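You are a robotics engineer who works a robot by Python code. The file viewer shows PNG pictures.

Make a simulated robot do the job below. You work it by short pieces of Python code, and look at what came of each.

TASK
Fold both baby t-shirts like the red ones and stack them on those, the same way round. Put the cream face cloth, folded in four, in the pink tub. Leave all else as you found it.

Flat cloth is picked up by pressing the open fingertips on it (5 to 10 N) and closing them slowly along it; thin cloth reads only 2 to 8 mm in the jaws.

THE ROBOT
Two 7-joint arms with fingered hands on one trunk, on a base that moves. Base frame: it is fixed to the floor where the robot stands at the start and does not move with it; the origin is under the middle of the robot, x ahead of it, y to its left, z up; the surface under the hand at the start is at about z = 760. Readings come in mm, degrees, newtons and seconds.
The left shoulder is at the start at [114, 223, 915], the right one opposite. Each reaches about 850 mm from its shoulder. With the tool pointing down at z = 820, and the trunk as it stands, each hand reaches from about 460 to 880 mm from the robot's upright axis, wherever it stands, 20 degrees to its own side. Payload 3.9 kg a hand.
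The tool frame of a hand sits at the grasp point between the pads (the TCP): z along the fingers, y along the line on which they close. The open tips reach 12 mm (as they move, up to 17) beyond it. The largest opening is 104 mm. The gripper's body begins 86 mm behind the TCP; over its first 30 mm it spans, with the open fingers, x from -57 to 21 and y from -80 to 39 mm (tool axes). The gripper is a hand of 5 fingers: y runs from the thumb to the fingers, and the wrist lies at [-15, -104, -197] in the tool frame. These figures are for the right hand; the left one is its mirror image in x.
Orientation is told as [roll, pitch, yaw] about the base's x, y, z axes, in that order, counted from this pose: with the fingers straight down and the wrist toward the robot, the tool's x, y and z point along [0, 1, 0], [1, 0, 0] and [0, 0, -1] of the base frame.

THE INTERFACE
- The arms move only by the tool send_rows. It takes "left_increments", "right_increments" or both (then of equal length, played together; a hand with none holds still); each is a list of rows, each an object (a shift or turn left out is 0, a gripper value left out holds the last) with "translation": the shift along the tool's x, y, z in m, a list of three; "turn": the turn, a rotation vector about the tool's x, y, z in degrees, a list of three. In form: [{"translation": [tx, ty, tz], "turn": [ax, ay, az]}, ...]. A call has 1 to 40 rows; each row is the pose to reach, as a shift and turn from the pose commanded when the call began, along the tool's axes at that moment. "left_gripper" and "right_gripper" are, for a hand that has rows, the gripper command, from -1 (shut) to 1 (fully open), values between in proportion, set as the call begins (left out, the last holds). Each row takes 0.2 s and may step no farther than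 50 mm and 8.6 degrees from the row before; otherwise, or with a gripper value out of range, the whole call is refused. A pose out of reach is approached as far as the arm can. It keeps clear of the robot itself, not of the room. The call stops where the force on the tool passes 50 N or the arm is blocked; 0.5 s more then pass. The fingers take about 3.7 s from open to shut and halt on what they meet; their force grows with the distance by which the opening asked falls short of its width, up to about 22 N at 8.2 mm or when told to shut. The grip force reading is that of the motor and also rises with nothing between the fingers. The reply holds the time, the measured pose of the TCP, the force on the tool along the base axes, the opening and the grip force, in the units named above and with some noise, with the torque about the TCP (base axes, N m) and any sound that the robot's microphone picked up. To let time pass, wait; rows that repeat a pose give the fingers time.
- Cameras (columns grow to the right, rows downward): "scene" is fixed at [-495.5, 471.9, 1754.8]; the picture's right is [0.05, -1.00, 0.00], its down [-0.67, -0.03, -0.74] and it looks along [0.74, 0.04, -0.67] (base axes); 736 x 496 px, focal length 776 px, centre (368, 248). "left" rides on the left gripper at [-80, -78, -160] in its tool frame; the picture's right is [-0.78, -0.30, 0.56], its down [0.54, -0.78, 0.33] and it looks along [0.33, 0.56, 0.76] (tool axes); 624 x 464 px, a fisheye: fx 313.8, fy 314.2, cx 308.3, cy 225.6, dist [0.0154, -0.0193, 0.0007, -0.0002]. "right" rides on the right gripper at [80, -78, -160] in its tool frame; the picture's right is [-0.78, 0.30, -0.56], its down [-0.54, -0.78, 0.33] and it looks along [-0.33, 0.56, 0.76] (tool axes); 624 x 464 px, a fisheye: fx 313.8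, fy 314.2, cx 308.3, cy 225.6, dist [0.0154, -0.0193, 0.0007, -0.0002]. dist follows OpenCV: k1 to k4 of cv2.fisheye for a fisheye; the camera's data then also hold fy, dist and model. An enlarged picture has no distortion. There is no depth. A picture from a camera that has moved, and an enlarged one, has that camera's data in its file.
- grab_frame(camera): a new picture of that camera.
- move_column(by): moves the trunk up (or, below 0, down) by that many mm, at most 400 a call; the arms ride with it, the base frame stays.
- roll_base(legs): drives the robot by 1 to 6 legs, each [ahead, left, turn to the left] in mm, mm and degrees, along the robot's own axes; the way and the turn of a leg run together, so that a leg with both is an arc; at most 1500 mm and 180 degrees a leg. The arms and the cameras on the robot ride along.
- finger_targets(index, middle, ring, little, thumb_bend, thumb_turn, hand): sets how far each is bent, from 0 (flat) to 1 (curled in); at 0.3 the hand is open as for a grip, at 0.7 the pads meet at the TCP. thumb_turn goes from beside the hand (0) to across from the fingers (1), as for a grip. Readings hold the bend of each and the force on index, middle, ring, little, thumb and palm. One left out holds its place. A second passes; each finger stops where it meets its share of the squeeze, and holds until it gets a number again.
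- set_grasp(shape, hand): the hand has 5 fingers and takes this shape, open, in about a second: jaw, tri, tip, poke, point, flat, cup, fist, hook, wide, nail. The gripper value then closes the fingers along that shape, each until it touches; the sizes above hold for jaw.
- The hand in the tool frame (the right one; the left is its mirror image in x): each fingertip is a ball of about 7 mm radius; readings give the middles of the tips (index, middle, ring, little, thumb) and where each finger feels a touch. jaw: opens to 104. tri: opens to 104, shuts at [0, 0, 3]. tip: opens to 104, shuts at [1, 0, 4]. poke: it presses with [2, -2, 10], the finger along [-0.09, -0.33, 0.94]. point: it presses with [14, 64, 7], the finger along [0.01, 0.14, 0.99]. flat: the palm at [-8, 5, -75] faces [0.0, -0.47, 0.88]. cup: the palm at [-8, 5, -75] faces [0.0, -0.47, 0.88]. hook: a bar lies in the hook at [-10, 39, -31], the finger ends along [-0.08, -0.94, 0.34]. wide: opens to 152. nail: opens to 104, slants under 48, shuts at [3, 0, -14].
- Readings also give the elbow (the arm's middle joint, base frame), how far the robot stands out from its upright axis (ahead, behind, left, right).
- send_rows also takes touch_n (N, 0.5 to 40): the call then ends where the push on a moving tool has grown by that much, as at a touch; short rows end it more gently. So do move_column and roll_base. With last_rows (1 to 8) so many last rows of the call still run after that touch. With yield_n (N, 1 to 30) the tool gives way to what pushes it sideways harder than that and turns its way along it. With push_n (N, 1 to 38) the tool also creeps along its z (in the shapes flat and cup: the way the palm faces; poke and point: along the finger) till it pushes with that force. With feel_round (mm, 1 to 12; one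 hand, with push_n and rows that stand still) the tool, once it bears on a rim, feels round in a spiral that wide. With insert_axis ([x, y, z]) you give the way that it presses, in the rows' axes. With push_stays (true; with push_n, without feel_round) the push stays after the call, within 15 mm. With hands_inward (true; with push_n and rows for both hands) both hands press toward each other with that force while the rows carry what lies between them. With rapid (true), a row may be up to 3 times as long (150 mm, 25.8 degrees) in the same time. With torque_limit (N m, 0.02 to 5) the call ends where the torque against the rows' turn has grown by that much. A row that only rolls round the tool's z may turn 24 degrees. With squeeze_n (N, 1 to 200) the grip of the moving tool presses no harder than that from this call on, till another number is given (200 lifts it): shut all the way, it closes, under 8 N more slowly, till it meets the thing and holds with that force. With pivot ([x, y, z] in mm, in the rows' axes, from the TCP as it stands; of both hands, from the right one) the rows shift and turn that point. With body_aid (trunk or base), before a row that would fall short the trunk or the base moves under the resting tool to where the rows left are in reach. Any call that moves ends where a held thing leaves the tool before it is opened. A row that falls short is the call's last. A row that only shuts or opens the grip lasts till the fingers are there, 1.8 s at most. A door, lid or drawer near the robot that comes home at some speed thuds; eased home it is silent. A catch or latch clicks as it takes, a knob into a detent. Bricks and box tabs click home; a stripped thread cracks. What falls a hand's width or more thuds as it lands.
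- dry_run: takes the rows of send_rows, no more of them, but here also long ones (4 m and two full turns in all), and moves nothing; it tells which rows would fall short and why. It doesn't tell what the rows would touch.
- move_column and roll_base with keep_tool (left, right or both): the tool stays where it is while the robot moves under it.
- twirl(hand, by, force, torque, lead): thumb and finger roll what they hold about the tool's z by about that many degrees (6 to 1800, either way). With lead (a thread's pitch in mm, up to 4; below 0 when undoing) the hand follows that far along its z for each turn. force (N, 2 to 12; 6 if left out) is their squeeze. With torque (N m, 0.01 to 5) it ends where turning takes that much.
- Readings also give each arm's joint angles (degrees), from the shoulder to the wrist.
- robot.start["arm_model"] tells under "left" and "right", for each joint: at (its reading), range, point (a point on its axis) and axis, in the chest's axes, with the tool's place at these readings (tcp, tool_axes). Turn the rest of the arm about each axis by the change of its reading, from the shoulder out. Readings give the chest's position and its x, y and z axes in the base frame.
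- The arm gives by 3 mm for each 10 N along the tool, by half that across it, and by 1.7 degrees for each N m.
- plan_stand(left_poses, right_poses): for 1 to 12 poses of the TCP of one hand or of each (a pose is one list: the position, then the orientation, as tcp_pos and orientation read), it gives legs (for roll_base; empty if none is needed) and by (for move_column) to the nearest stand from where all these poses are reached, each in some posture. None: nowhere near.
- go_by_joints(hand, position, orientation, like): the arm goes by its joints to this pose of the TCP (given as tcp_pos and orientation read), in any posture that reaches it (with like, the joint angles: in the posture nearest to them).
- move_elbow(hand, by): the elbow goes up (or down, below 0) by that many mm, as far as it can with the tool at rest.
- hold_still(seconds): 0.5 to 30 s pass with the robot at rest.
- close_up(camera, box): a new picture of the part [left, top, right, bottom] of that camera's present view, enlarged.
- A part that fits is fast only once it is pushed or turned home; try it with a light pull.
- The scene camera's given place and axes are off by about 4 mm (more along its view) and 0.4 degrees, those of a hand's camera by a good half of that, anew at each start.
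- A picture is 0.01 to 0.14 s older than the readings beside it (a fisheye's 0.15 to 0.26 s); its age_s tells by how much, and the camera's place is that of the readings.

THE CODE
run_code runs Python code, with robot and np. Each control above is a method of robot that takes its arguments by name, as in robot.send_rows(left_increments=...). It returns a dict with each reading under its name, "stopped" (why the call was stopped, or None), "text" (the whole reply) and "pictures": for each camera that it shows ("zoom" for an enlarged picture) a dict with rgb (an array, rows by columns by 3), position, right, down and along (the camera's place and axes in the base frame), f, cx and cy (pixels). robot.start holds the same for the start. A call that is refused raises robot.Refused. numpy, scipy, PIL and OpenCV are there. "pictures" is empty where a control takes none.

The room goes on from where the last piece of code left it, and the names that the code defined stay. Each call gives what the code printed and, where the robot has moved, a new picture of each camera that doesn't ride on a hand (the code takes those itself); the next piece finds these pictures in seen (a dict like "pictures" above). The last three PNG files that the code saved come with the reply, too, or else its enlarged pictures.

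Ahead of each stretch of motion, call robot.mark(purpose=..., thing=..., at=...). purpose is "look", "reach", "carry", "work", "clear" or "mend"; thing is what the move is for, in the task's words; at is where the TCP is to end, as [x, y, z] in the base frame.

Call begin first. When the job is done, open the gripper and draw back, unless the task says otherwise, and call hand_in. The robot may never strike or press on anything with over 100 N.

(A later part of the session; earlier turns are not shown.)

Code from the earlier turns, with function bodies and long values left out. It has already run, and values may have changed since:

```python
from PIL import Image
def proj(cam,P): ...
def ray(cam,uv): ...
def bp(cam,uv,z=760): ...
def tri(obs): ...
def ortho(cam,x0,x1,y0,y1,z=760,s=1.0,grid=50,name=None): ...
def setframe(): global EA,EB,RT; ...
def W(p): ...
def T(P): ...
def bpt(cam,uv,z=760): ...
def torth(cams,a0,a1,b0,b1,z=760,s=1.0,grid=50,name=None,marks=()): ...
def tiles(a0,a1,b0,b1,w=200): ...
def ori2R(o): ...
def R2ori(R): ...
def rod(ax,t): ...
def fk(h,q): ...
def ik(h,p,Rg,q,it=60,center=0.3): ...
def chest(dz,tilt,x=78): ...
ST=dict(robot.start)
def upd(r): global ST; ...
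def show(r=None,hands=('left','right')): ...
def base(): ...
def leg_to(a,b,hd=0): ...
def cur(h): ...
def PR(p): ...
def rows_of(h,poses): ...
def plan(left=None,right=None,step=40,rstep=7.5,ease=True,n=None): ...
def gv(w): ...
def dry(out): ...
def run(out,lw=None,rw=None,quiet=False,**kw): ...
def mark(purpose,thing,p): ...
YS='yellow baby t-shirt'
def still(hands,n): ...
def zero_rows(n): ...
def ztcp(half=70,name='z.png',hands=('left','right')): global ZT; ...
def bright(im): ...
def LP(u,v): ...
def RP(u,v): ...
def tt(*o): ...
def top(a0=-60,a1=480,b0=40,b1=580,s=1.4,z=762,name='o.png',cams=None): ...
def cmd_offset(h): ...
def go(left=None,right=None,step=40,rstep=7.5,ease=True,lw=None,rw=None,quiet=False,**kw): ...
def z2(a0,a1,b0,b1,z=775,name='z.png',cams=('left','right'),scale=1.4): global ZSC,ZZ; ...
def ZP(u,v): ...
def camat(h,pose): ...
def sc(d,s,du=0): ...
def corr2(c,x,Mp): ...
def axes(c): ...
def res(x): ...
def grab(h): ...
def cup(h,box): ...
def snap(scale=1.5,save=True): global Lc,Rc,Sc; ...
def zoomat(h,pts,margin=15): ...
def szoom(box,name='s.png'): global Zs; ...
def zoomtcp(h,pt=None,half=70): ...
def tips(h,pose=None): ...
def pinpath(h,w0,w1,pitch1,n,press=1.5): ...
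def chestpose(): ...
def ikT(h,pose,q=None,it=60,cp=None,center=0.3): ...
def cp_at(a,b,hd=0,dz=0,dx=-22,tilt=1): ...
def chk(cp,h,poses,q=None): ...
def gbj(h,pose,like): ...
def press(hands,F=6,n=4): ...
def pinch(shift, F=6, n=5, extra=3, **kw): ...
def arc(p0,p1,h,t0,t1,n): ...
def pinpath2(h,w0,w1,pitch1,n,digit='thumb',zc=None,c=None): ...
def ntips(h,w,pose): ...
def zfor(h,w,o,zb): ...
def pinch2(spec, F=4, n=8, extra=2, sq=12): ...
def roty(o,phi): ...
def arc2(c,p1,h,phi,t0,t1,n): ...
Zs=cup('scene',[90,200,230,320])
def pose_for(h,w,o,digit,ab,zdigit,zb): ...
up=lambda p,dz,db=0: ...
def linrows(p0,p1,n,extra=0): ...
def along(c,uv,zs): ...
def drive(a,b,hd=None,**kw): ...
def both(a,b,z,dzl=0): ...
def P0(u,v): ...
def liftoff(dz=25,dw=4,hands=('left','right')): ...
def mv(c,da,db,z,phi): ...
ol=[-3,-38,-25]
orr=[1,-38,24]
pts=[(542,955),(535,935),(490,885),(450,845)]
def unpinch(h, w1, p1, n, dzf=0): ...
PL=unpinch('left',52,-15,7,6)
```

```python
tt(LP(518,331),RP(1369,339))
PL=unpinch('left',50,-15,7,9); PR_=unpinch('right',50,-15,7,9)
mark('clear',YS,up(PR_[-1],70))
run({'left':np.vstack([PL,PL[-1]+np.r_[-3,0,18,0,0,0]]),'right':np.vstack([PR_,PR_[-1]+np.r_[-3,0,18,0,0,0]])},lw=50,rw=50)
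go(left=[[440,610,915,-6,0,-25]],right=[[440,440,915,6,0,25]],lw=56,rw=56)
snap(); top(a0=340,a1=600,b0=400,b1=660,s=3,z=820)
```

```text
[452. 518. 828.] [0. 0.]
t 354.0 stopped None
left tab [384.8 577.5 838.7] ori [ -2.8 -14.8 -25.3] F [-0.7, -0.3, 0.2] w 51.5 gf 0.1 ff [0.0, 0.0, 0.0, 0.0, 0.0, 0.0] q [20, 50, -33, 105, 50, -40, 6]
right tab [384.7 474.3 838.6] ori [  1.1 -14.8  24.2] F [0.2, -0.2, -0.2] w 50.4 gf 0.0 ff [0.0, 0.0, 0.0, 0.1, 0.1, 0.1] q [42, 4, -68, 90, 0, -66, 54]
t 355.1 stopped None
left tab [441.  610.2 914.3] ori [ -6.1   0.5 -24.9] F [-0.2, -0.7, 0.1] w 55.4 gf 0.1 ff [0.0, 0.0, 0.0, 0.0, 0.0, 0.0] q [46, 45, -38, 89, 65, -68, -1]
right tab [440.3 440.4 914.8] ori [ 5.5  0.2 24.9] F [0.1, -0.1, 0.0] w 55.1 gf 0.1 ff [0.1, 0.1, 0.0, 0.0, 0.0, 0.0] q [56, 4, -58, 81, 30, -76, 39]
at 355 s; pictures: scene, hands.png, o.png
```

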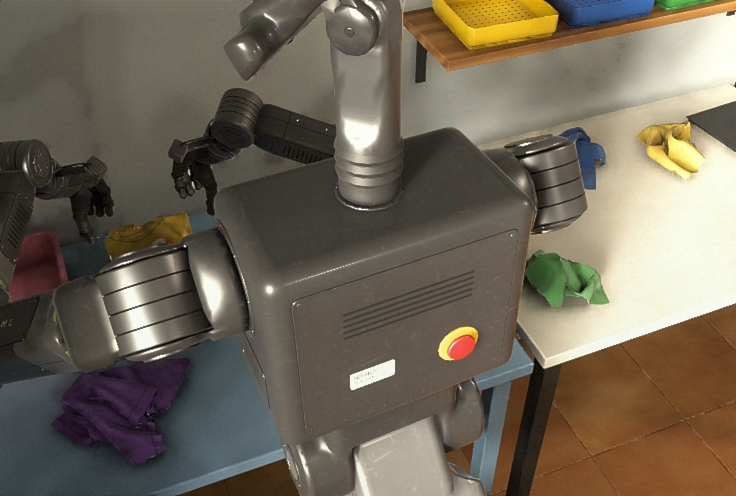

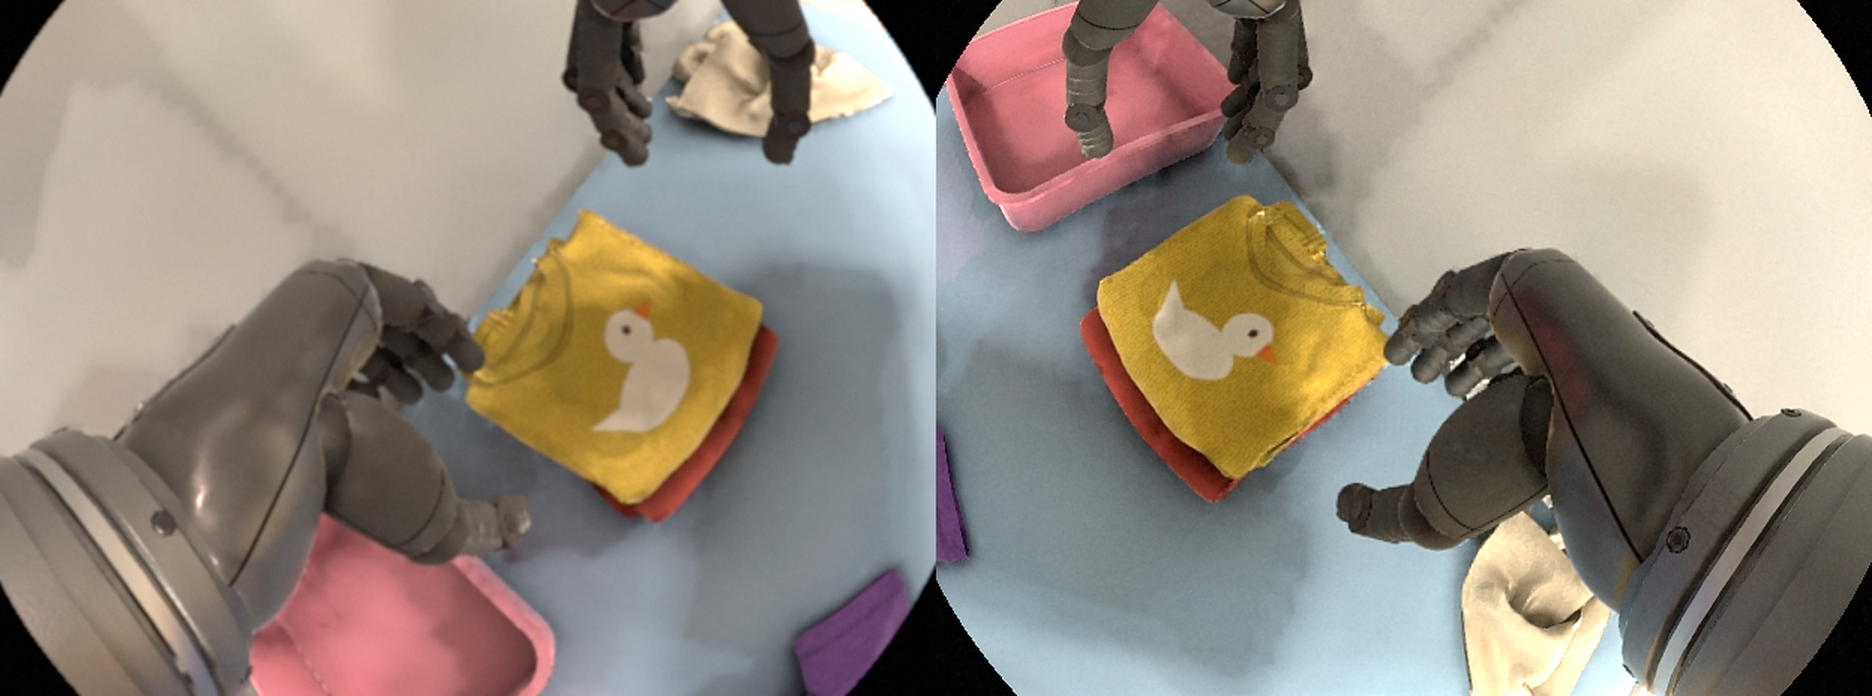

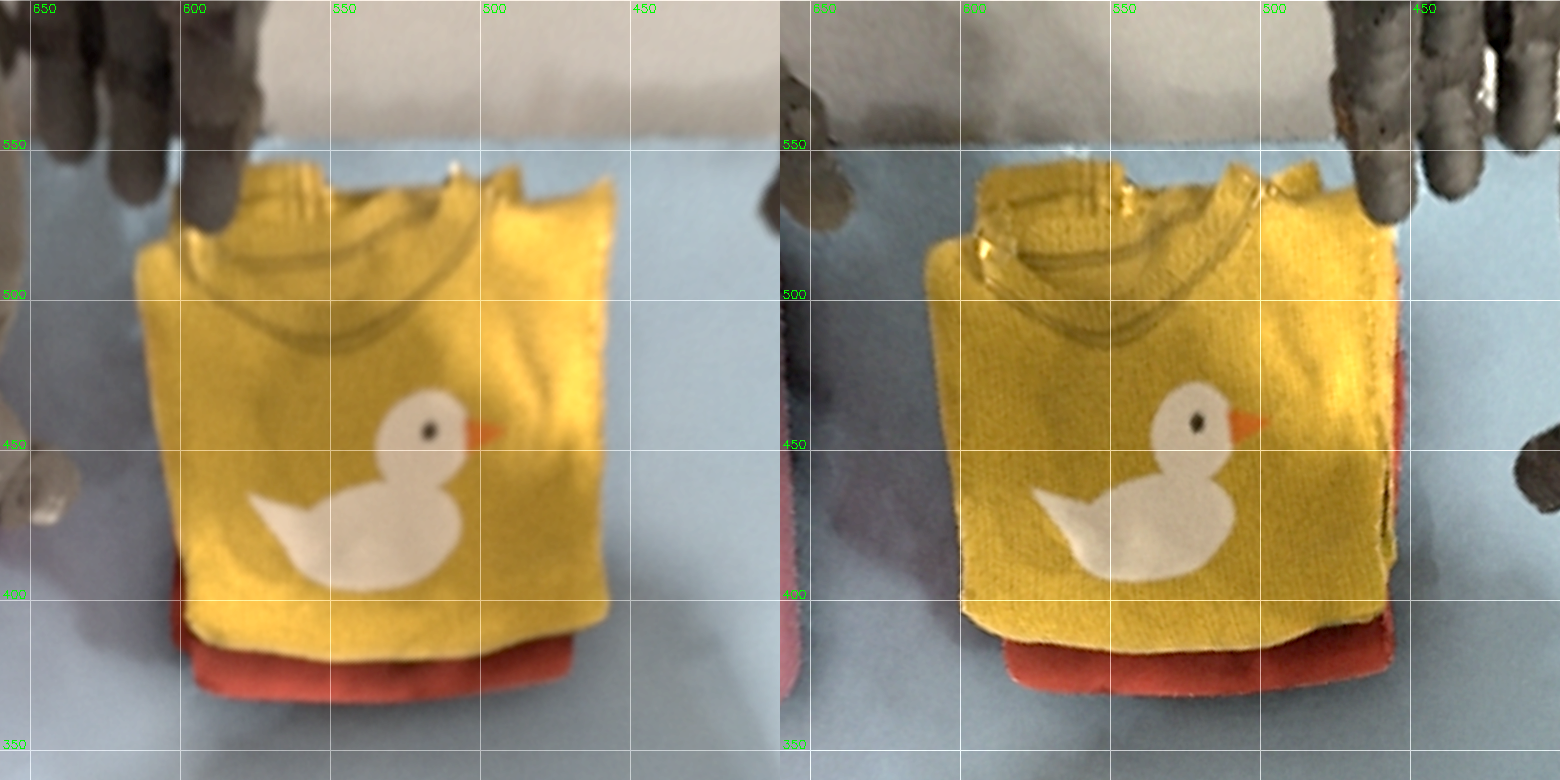

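```python
tt(LP(626,330),RP(1253,333))
Zs=cup('scene',[35,345,215,475]); im=Zs['rgb']; Image.fromarray(bright(im)).resize((im.shape[1]*2,im.shape[0]*2),Image.LANCZOS).save('s.png')
```

```text
[454. 519. 828.] [1.5 1.5]
at 355 s; pictures: s.png
```

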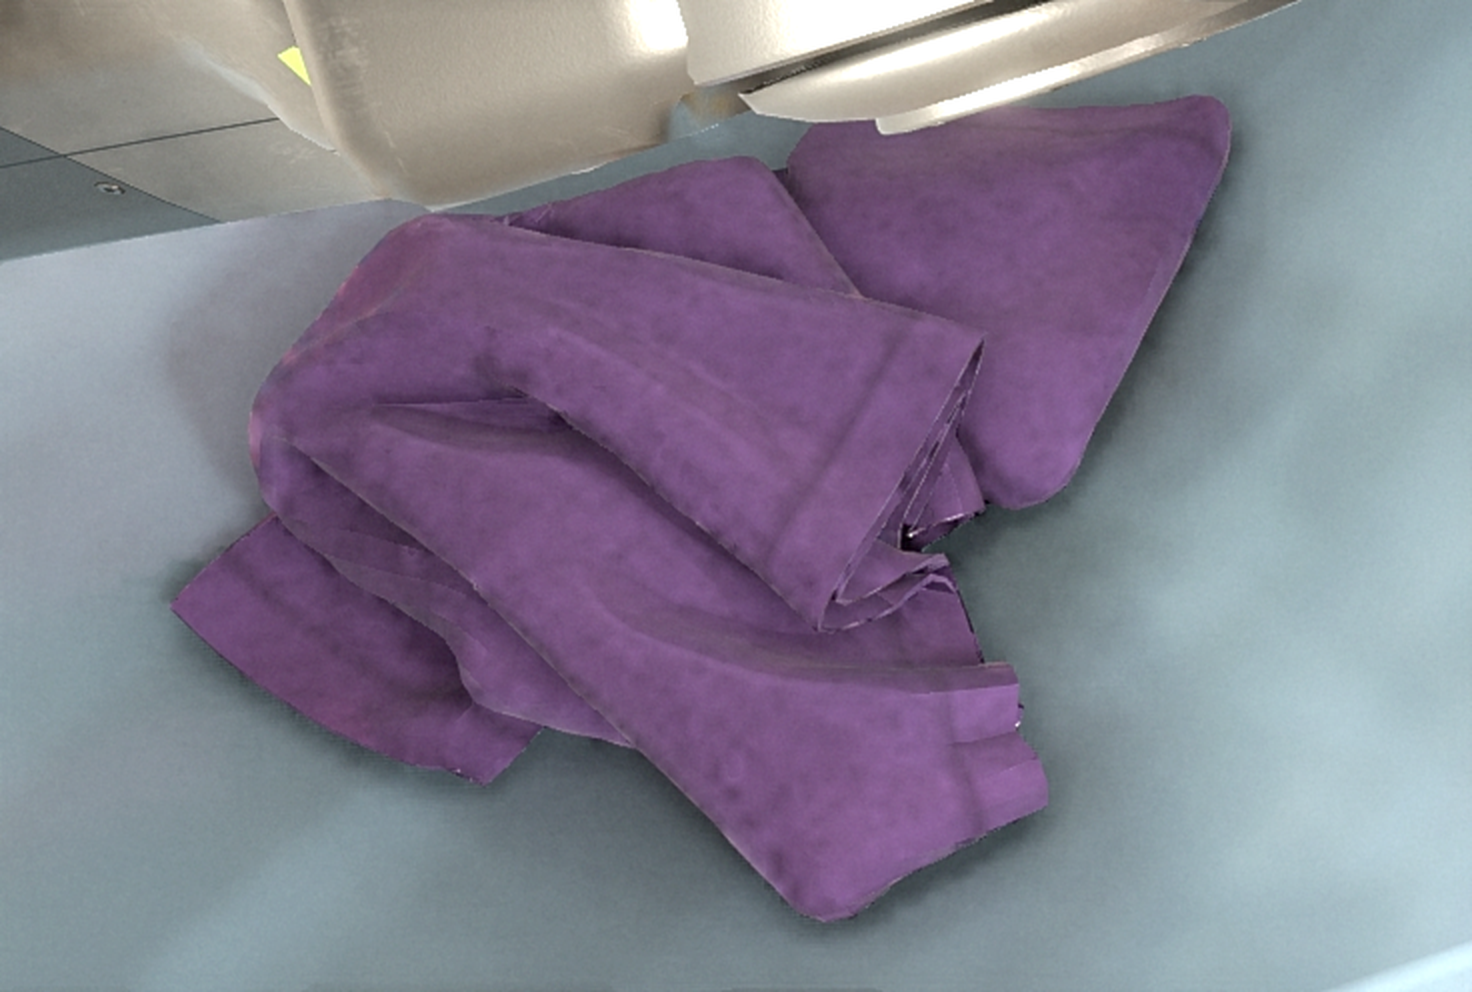

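```python
Image.fromarray(bright(torth(Zs,0,330,480,840,z=768,s=3))).save('o.png')
for uv in [(1228,105),(800,130),(1030,508),(170,607),(485,783),(275,520),(540,730)]:
    print(uv,bpt(Zs,(uv[0]/2,uv[1]/2),764).round())
```

```text
(1228, 105) [226. 524. 764.]
(800, 130) [254. 611. 764.]
(1030, 508) [136. 583. 764.]
(170, 607) [176. 747. 764.]
(485, 783) [111. 694. 764.]
(275, 520) [190. 726. 764.]
(540, 730) [119. 682. 764.]
at 355 s; pictures: o.png
```

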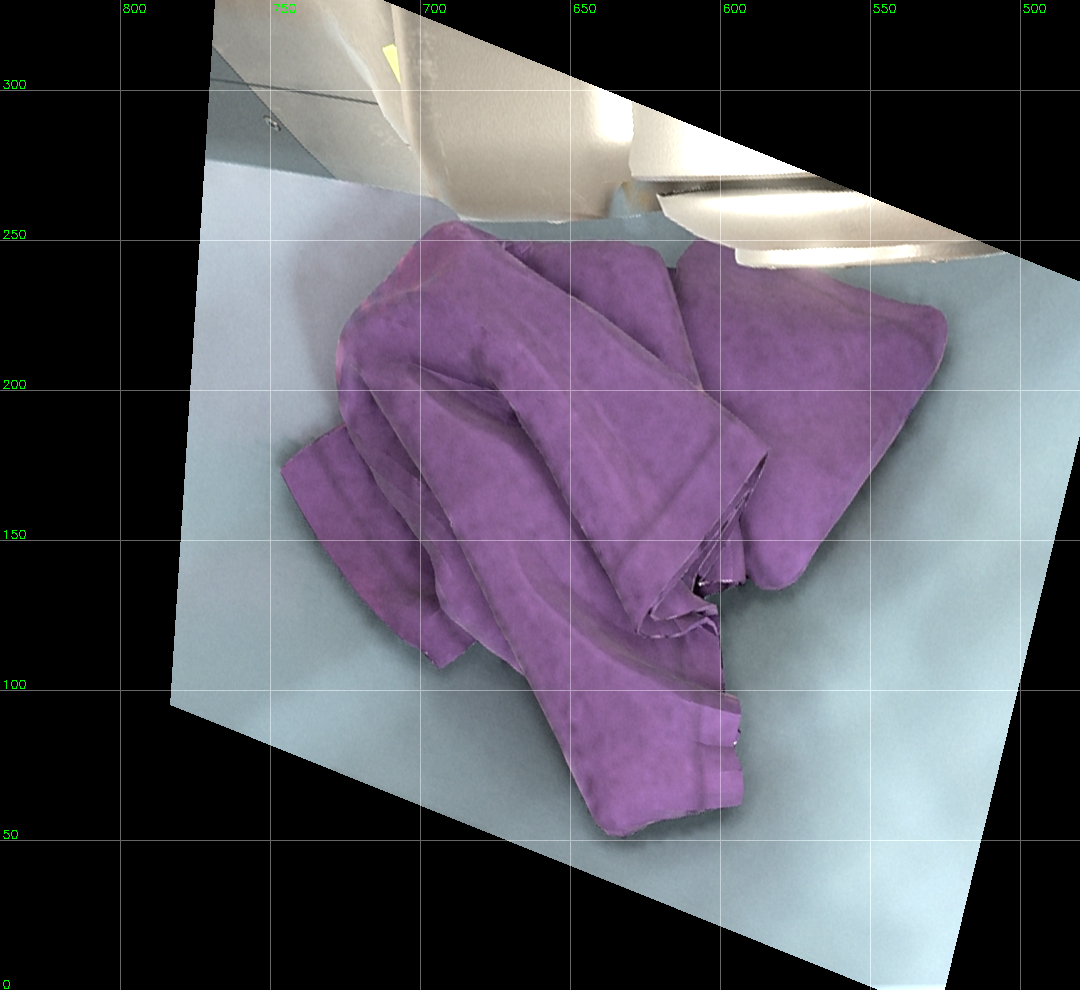

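```python
PS='purple baby t-shirt'
cp=cp_at(-200,300,0)
chk(cp,'left',[[140,712,775,0,0,-50],[140,712,775,0,0,0],[140,712,775,0,0,39],[250,650,1100,0,-30,-10]])
chk(cp,'right',[[212,555,775,0,0,57],[212,555,775,0,0,20],[250,250,1100,0,-30,30]])
```

```text
left [140, 712, 775, 0, 0, -50] [25, 83, -62, 95, 123, -29, -71] e0 m41 elbow [-152, 844, 1158]
  left [140, 712, 775, 0, 0, 0] [13, 85, -57, 113, 16, -28, 73] e0 m31 elbow [-164, 846, 1167]
  left [140, 712, 775, 0, 0, 39] [11, 75, -51, 118, 14, -66, 101] e0 m26 elbow [-154, 834, 1112]
  left [250, 650, 1100, 0, -30, -10] [19, 106, -25, 129, 33, -23, 73] e0 m15 elbow [-192, 838, 1293]
  right [212, 555, 775, 0, 0, 57] [52, -15, -81, 58, 36, -49, 20] e0 m8 elbow [60, 179, 1013]
  right [212, 555, 775, 0, 0, 20] [48, -22, -82, 56, 11, -67, 64] e0 m1 elbow [35, 216, 1006]
  right [250, 250, 1100, 0, -30, 30] [65, 43, -59, 134, 32, -70, 54] e0 m10 elbow [48, -135, 1107]
at 355 s; pictures: none, as the robot has not moved
```

```python
for st in [(-93.6,324.6,3.1),(-93.6,324.6,20),(-200,300,18)]:
    print(st); cp=cp_at(*st)
    chk(cp,'left',[[140,712,775,0,0,-50],[140,712,775,0,0,39]])
    chk(cp,'right',[[212,555,775,0,0,57],[212,555,875,0,0,57]])
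print(dry(plan(left=[[250,700,900,0,0,-20],[140,712,775,0,0,-50]],right=[[300,480,900,0,0,45],[212,555,775,0,0,57]]))[:400])
```

```text
(-93.6, 324.6, 3.1)
  left [140, 712, 775, 0, 0, -50] [29, 92, -80, 111, 129, -15, -80] e0 m33 elbow [-100, 874, 1202]
  left [140, 712, 775, 0, 0, 39] [4, 81, -59, 133, 164, 72, -65] e79 m0 elbow [-93, 867, 1140]
  right [212, 555, 775, 0, 0, 57] [41, -4, -82, 86, 19, -64, 34] e0 m19 elbow [143, 157, 959]
  right [212, 555, 875, 0, 0, 57] [53, -5, -81, 97, 29, -76, 40] e0 m18 elbow [189, 164, 1008]
(-93.6, 324.6, 20)
  left [140, 712, 775, 0, 0, -50] [35, 70, -67, 102, 100, -39, -58] e0 m42 elbow [-183, 849, 1107]
  left [140, 712, 775, 0, 0, 39] [8, 57, -44, 124, 7, -73, 78] e0 m20 elbow [-212, 803, 1023]
  right [212, 555, 775, 0, 0, 57] [38, 9, -76, 97, 13, -70, 44] e0 m32 elbow [199, 159, 950]
  right [212, 555, 875, 0, 0, 57] [50, 9, -75, 108, 24, -83, 49] e0 m32 elbow [244, 176, 996]
(-200, 300, 18)
  left [140, 712, 775, 0, 0, -50] [42, 56, -61, 82, 100, -51, -62] e0 m62 elbow [-204, 807, 1066]
  left [140, 712, 775, 0, 0, 39] [24, 49, -48, 107, 15, -72, 71] e0 m37 elbow [-229, 773, 1005]
  right [212, 555, 775, 0, 0, 57] [49, 5, -75, 76, 28, -57, 33] e0 m28 elbow [123, 160, 991]
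  right [212, 555, 875, 0, 0, 57] [58, 7, -73, 88, 35, -69, 36] e0 m30 elbow [157, 159, 1035]
every row is in reach
left fingertips at the last pose, as now bent (base frame): [[199.0, 929.0, 770.0], [206.0, 945.0, 770.0], [214.0, 960.0, 774.0], [222.0, 972.0, 786.0], [137.0, 965.0, 771.0]]
right fingertips at the last pose, as now bent (base frame): [[299.0, 873.0, 772.0], [315.0, 871.0, 772.0], [332.0, 869.0, 776.0], [348.0, 869.0, 788.0], [294.0, 802.0, 772.0]]
at 355 s; pictures: scene
```

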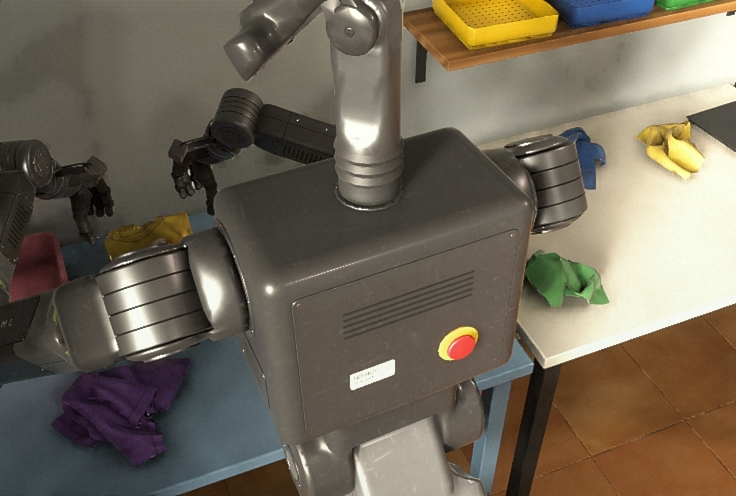

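```python
mark('reach',PS,[140,712,775])
go(left=[[280,690,920,0,0,-30],[160,735,880,0,0,-40]],right=[[320,480,915,0,0,40],[225,520,880,0,0,55]],lw=46,rw=46)
snap(); z2(60,270,520,760,z=775); top(a0=0,a1=320,b0=480,b1=800,s=2.6,z=768)
```

```text
t 358.4 stopped None
left tab [160.2 735.4 879. ] ori [  0.1  -0.1 -39.8] F [-0.1, -0.4, 0.3] w 46.4 gf 0.1 ff [0.0, 0.0, 0.0, 0.0, 0.0, 0.0] q [24, 107, -64, 122, 126, -17, -58]
right tab [225.3 521.  880.9] ori [ 0.  -0.2 54.9] F [0.1, -0.3, 0.2] w 46.4 gf 0.0 ff [0.0, 0.0, 0.1, 0.1, 0.0, 0.0] q [47, 0, -74, 104, 26, -80, 35]
at 358 s; pictures: scene, hands.png, z.png, o.png
```

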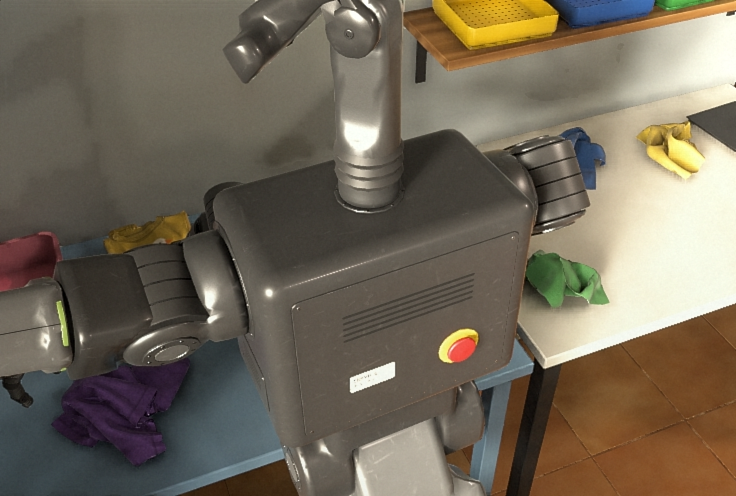

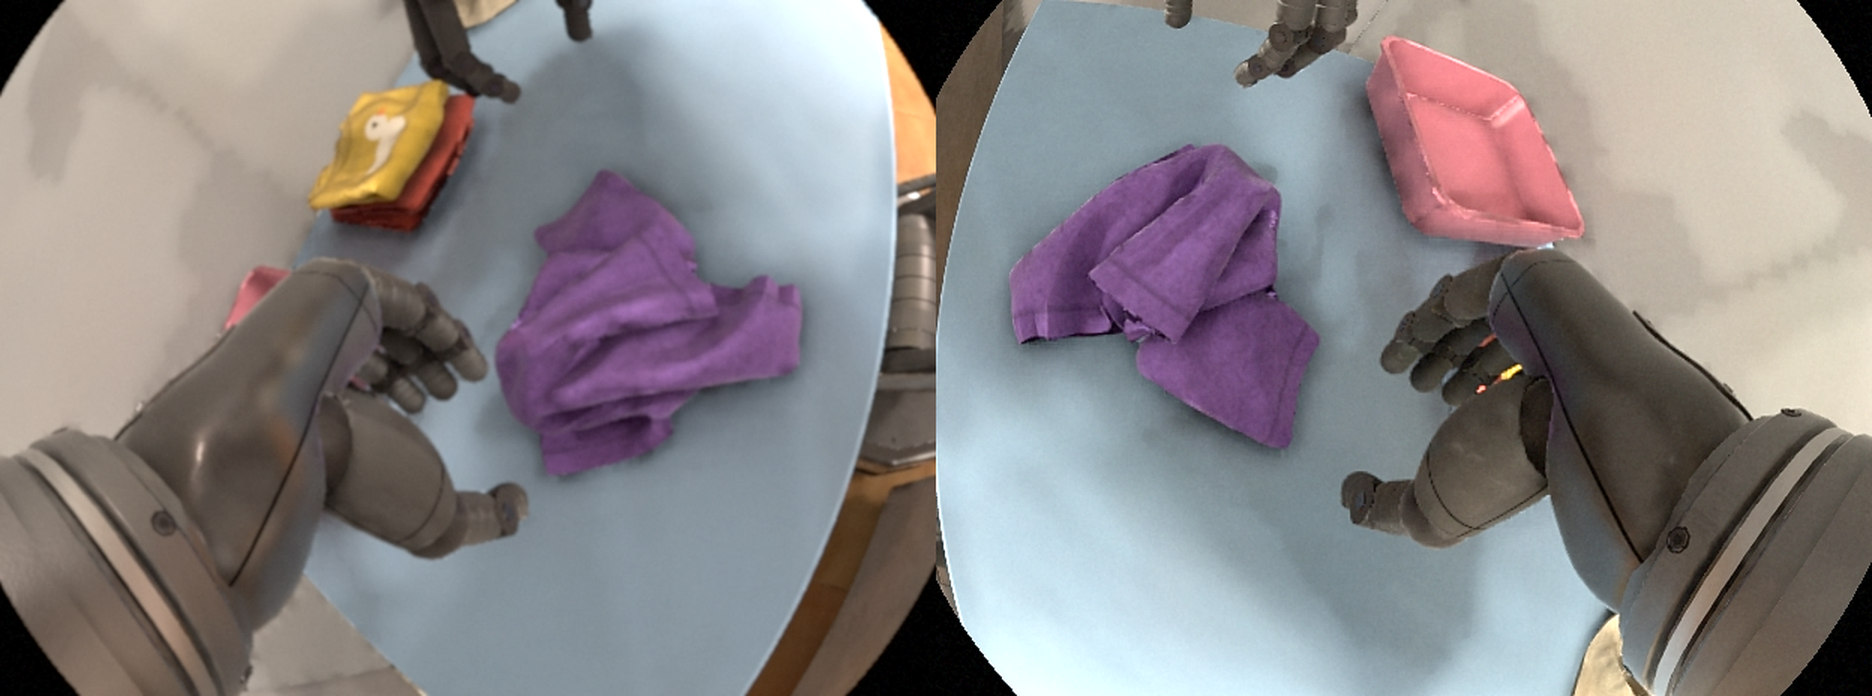

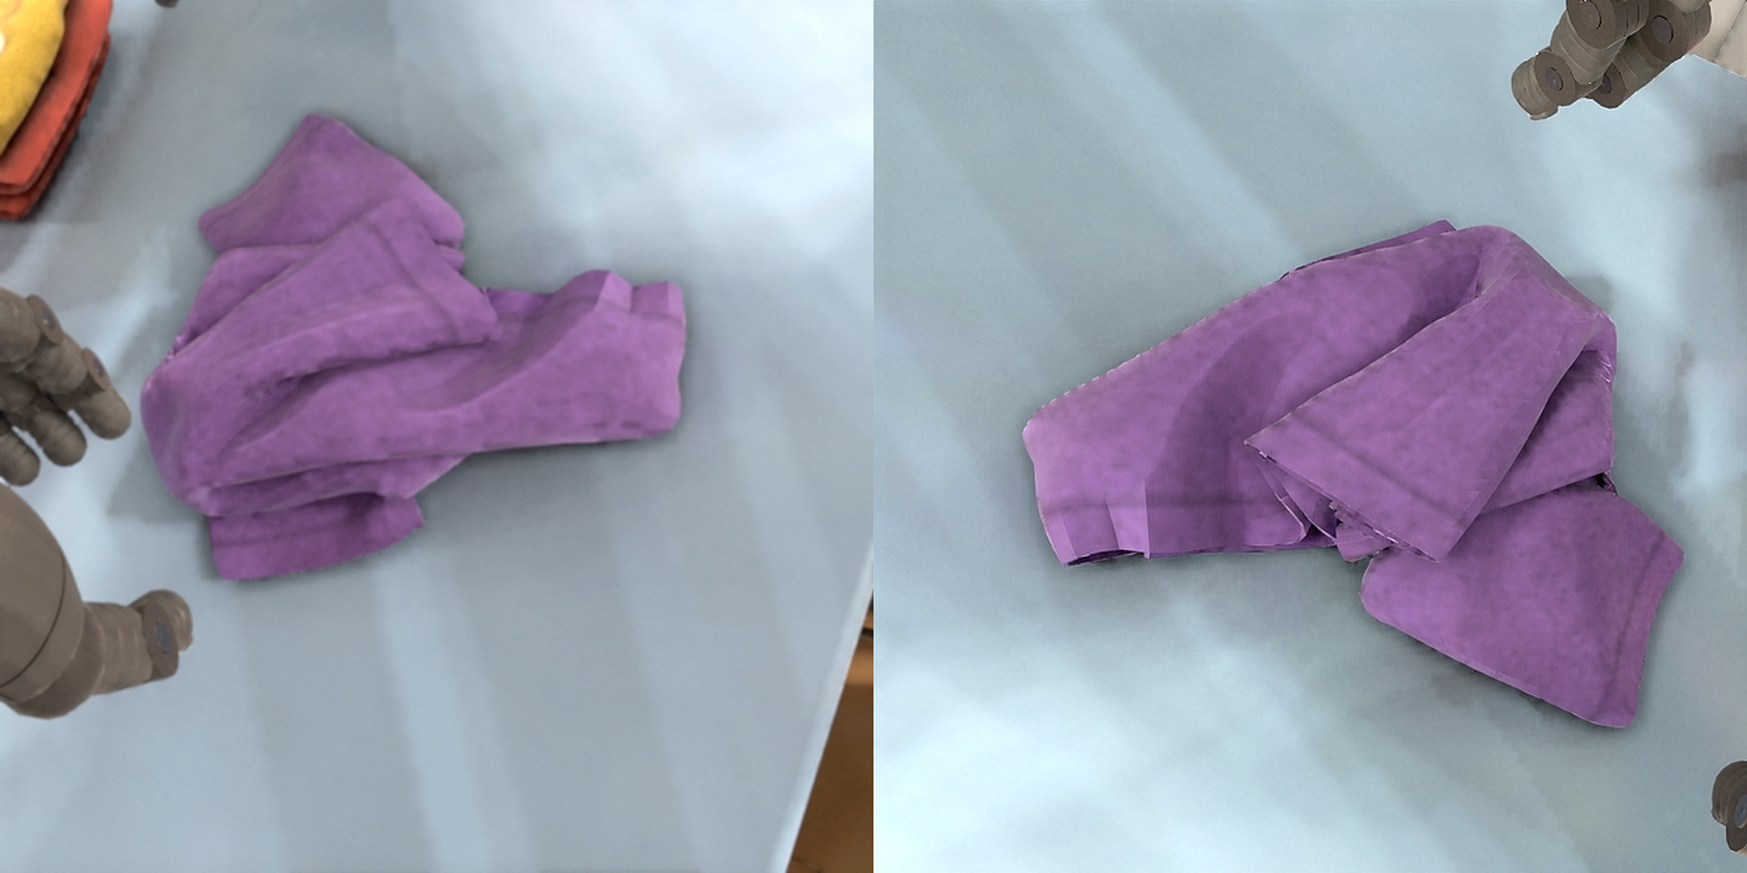

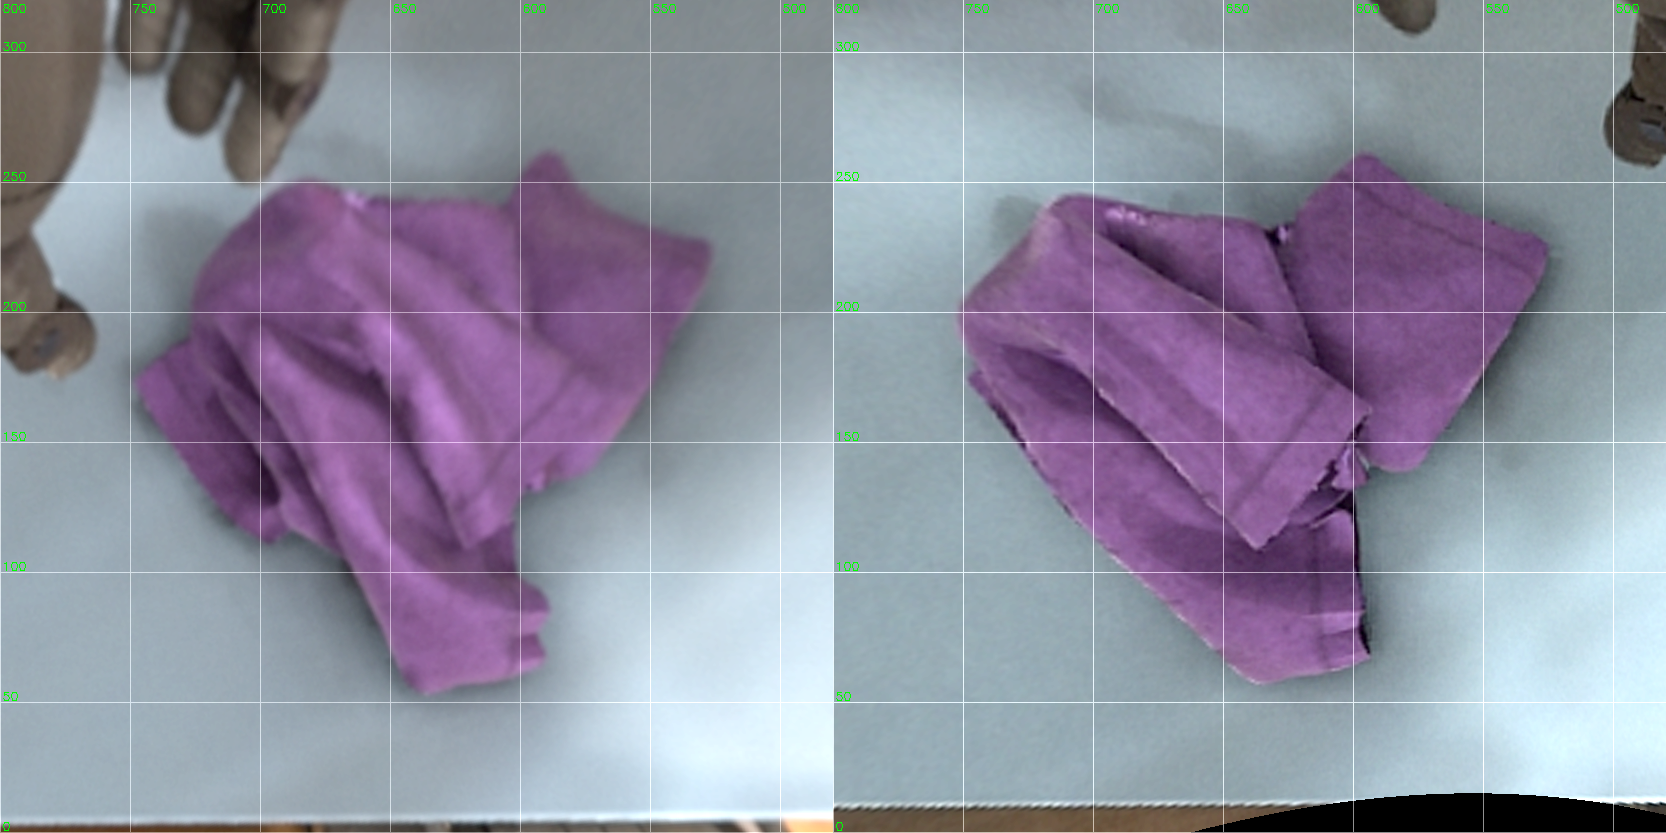

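```python
tt(ZP(397,197),ZP(1443,560)); tt(ZP(497,340),ZP(1246,441)); tt(ZP(216,578),ZP(1448,221)); tt(ZP(424,525),ZP(1285,273))
pr=np.array(pose_for('right',44,[0,-3,57],'fingers',(210,579),'thumb',766))
pl=np.array(pose_for('left',22,[0,-4,-50],'fingers',(149,716),'fingers',768))
print(pl.round(),ntips('left',22,pl).round()); print(pr.round(),ntips('right',44,pr).round())
L=[pl+np.r_[-8,10,35,0,0,0],pl]; R=[up(pr,40),pr]
go(left=L,right=R,lw=22,rw=44,step=30)
r=press(['left','right'],F=5,n=4); show(r)
snap(); ztcp(70)
```

```text
[158. 583. 795.] [2.8 2.8]
[108. 628. 783.] [1.4 1.4]
[177. 750. 766.] [0.4 0.4]
[114. 699. 774.] [5.8 5.8]
[135. 728. 778.   0.  -4. -50.] [[142. 711. 775.]
 [156. 721. 775.]
 [169. 732. 779.]
 [181. 741. 791.]
 [124. 742. 773.]]
[192. 556. 778.   0.  -3.  57.] [[203. 584. 775.]
 [217. 574. 775.]
 [231. 566. 779.]
 [245. 558. 791.]
 [176. 531. 773.]]
t 360.0 stopped None
left tab [135.5 727.4 778. ] ori [  0.1  -4.2 -50.2] F [-0.3, -0.4, 0.5] w 22.0 gf 0.1 ff [0.0, 0.1, 0.0, 0.1, 0.0, 0.1] q [44, 94, -97, 110, 154, -18, -106]
right tab [191.3 555.3 777.7] ori [ 0.2 -3.1 56.9] F [-0.2, 0.0, 1.1] w 44.3 gf 0.0 ff [0.0, 0.0, 0.0, 0.0, 0.0, 0.0] q [44, -1, -90, 93, 16, -62, 44]
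t 361.4 stopped None
left tab [135.6 727.1 773.6] ori [  0.2  -4.1 -50.2] F [-0.6, -0.1, 6.1] w 21.2 gf 0.0 ff [0.0, 0.1, 0.0, 0.0, 5.5, 0.1] q [44, 93, -97, 109, 155, -18, -107]
right tab [191.1 556.3 775.7] ori [ 0.2 -3.4 56.9] F [0.0, -0.8, 5.0] w 42.8 gf 0.1 ff [0.0, 0.0, 0.0, 0.0, 0.0, 0.0] q [44, -2, -90, 92, 16, -62, 44]
at 361 s; pictures: scene, hands.png, z.png
```

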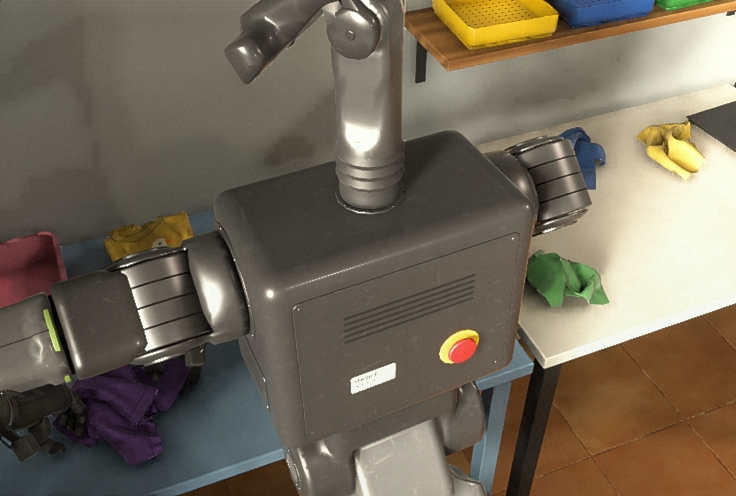

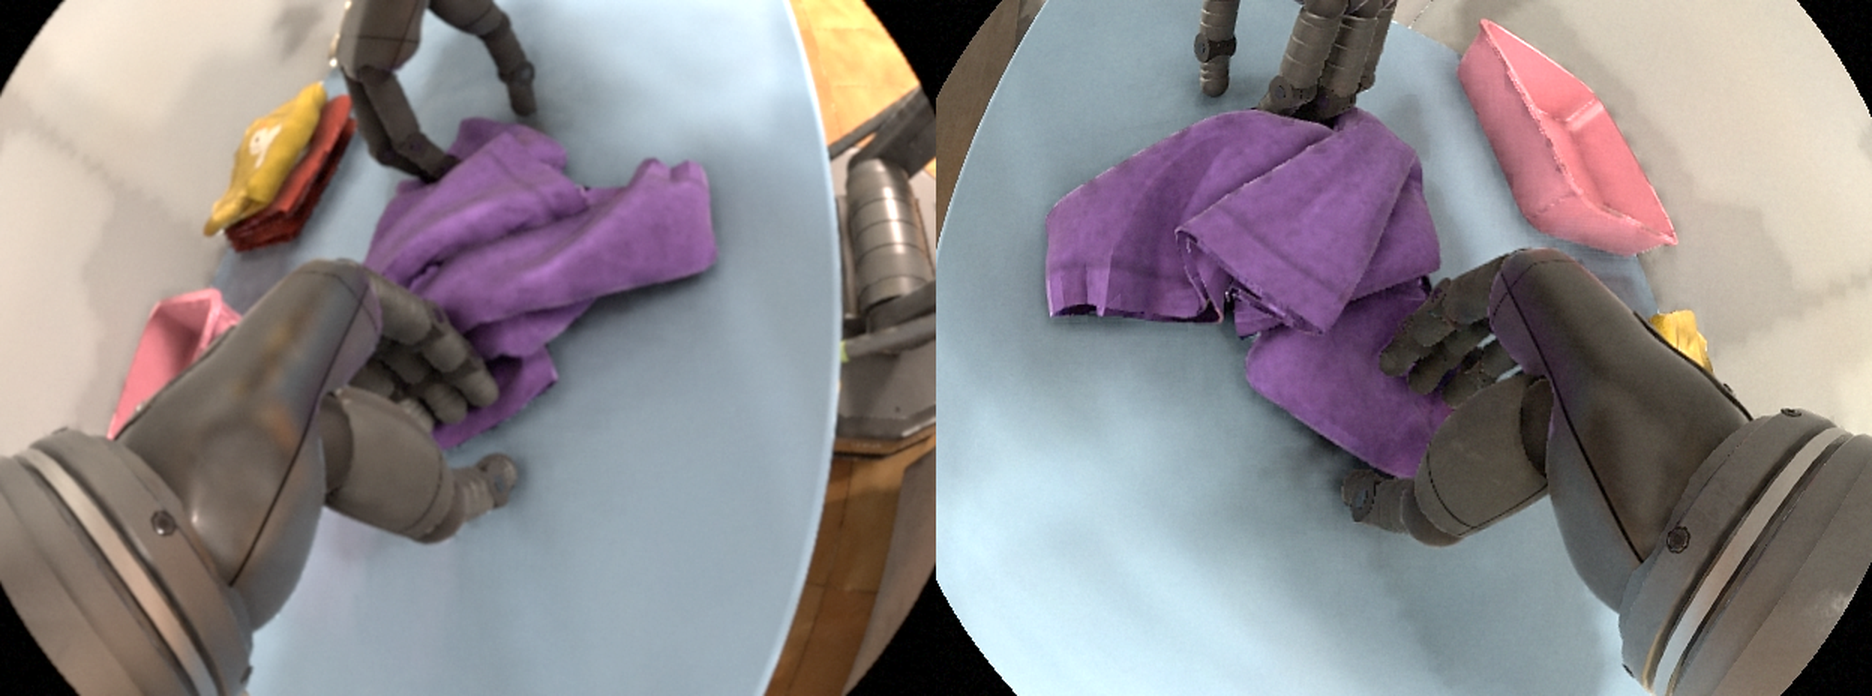

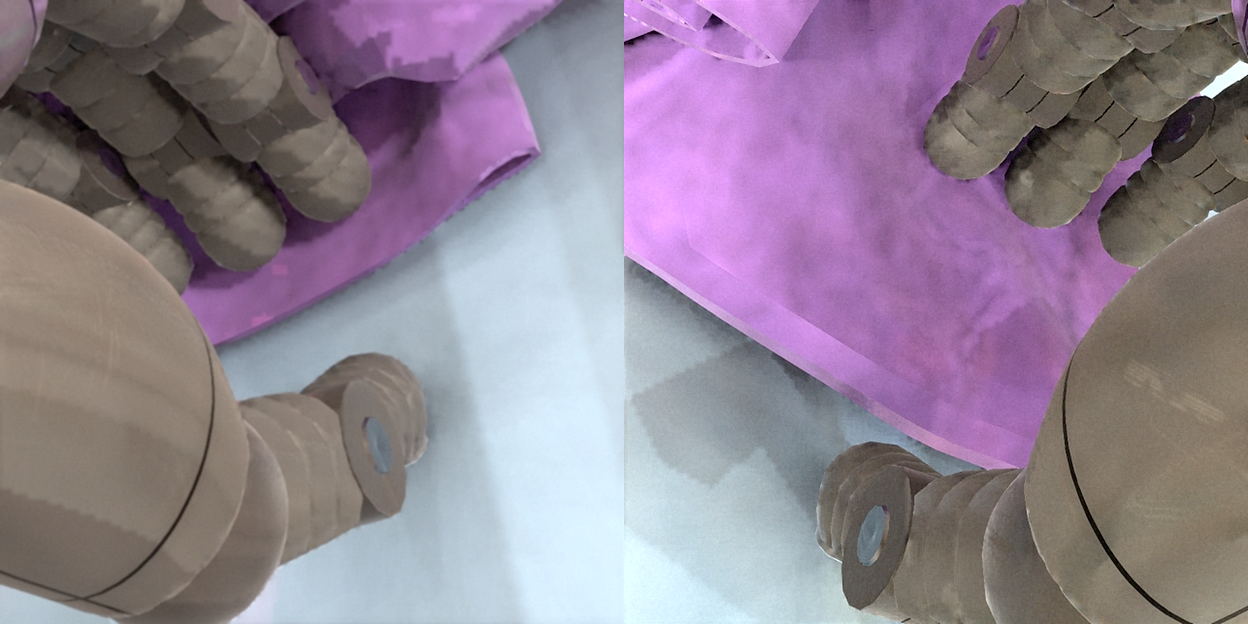

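```python
cl=cur('left'); p=cl.copy(); p[4]=4; p[2]+=0.5
PR_=pinpath2('right',ST['right_grip_width'],-9,-18,8,digit='fingers'); PR_=np.vstack([PR_,PR_[-1],PR_[-1]])
r=robot.send_rows(left_increments=rows_of('left',linrows(cl,p,4,6)),right_increments=rows_of('right',PR_),right_gripper=-1,push_n=5,squeeze_n=14); show(r)
snap(); ztcp(60)
```

```text
t 363.9 stopped None
left tab [136.  726.8 774.6] ori [  0.1   3.8 -50.2] F [-0.7, -0.7, 5.8] w 21.6 gf 0.1 ff [0.0, 0.0, 0.0, 0.0, 0.0, 0.1] q [40, 93, -89, 113, 112, -18, -63]
right tab [204.5 575.7 776.4] ori [  0.2 -17.7  57.2] F [0.3, -1.0, 2.8] w 0.0 gf 13.9 ff [0.0, 0.1, 0.0, 0.0, 0.9, 0.0] q [38, 1, -89, 92, -2, -48, 50]
at 364 s; pictures: scene, hands.png, z.png
```

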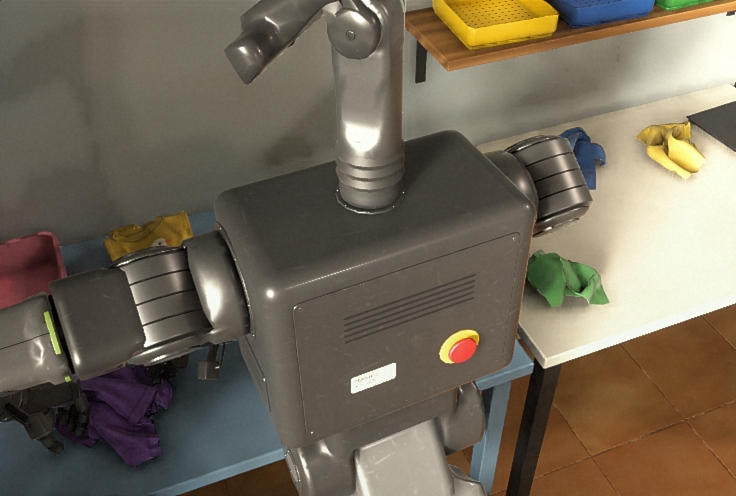

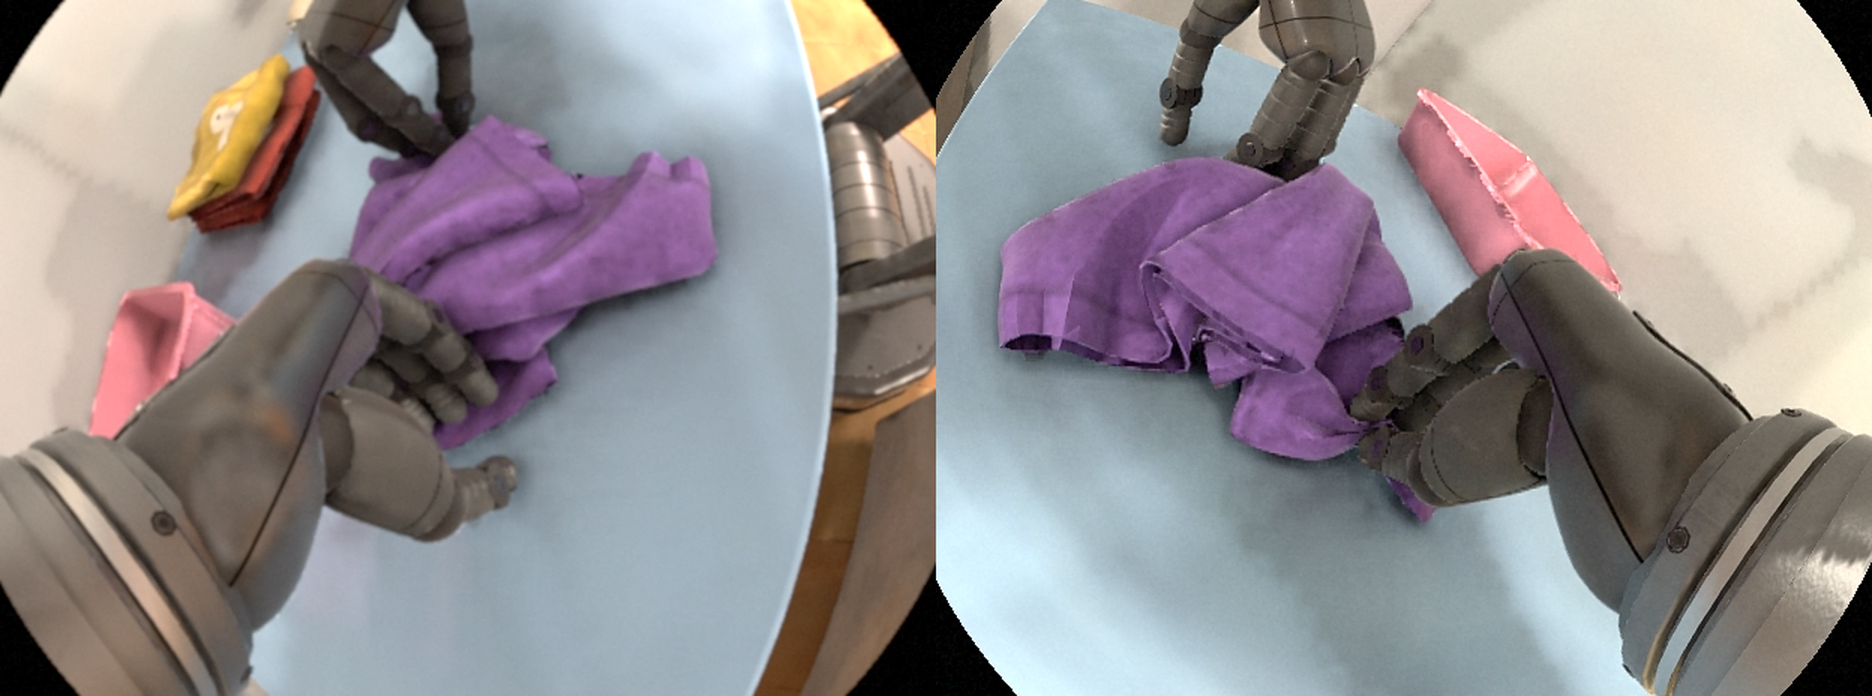

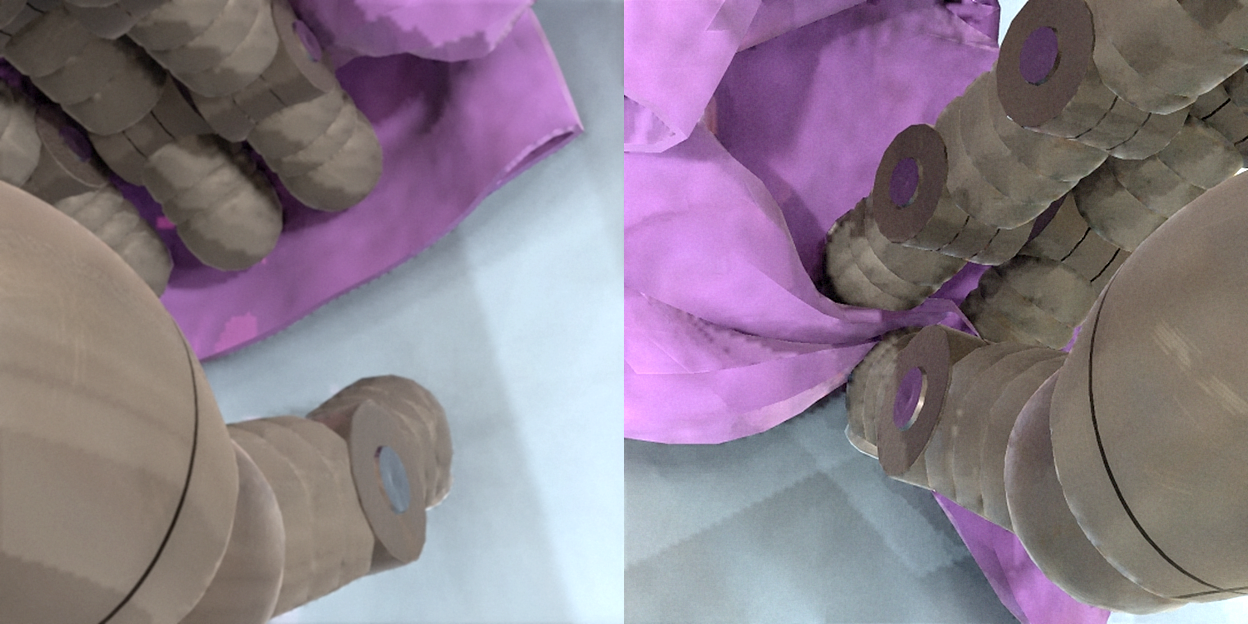

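```python
mark('work',PS,[185,385,800])
go(right=[[207,560,800,0,-16,55],[200,480,812,0,-12,42],[185,385,805,0,-10,30]],step=28)
show()
snap(); top(a0=0,a1=360,b0=340,b1=800,s=1.9,z=772)
```

```text
t 367.4 stopped None
right tab [185.2 386.3 804.4] ori [ -0.2 -10.1  29.7] F [-0.2, 0.2, -0.1] w 0.0 gf 13.8 ff [0.0, 0.0, 0.0, 0.0, 0.1, 0.0] q [28, 23, -84, 124, -12, -81, 63]
t 367.4 stopped None
left tab [135.9 726.8 774.4] ori [  0.1   3.8 -50.2] F [-0.6, -0.7, 5.4] w 22.3 gf 0.1 ff [0.0, 0.1, 0.1, 0.0, 0.1, 0.1] q [40, 92, -89, 112, 113, -18, -64]
right tab [185.2 386.3 804.4] ori [ -0.2 -10.1  29.7] F [-0.2, 0.2, -0.1] w 0.0 gf 13.8 ff [0.0, 0.0, 0.0, 0.0, 0.1, 0.0] q [28, 23, -84, 124, -12, -81, 63]
at 367 s; pictures: scene, hands.png, o.png
```

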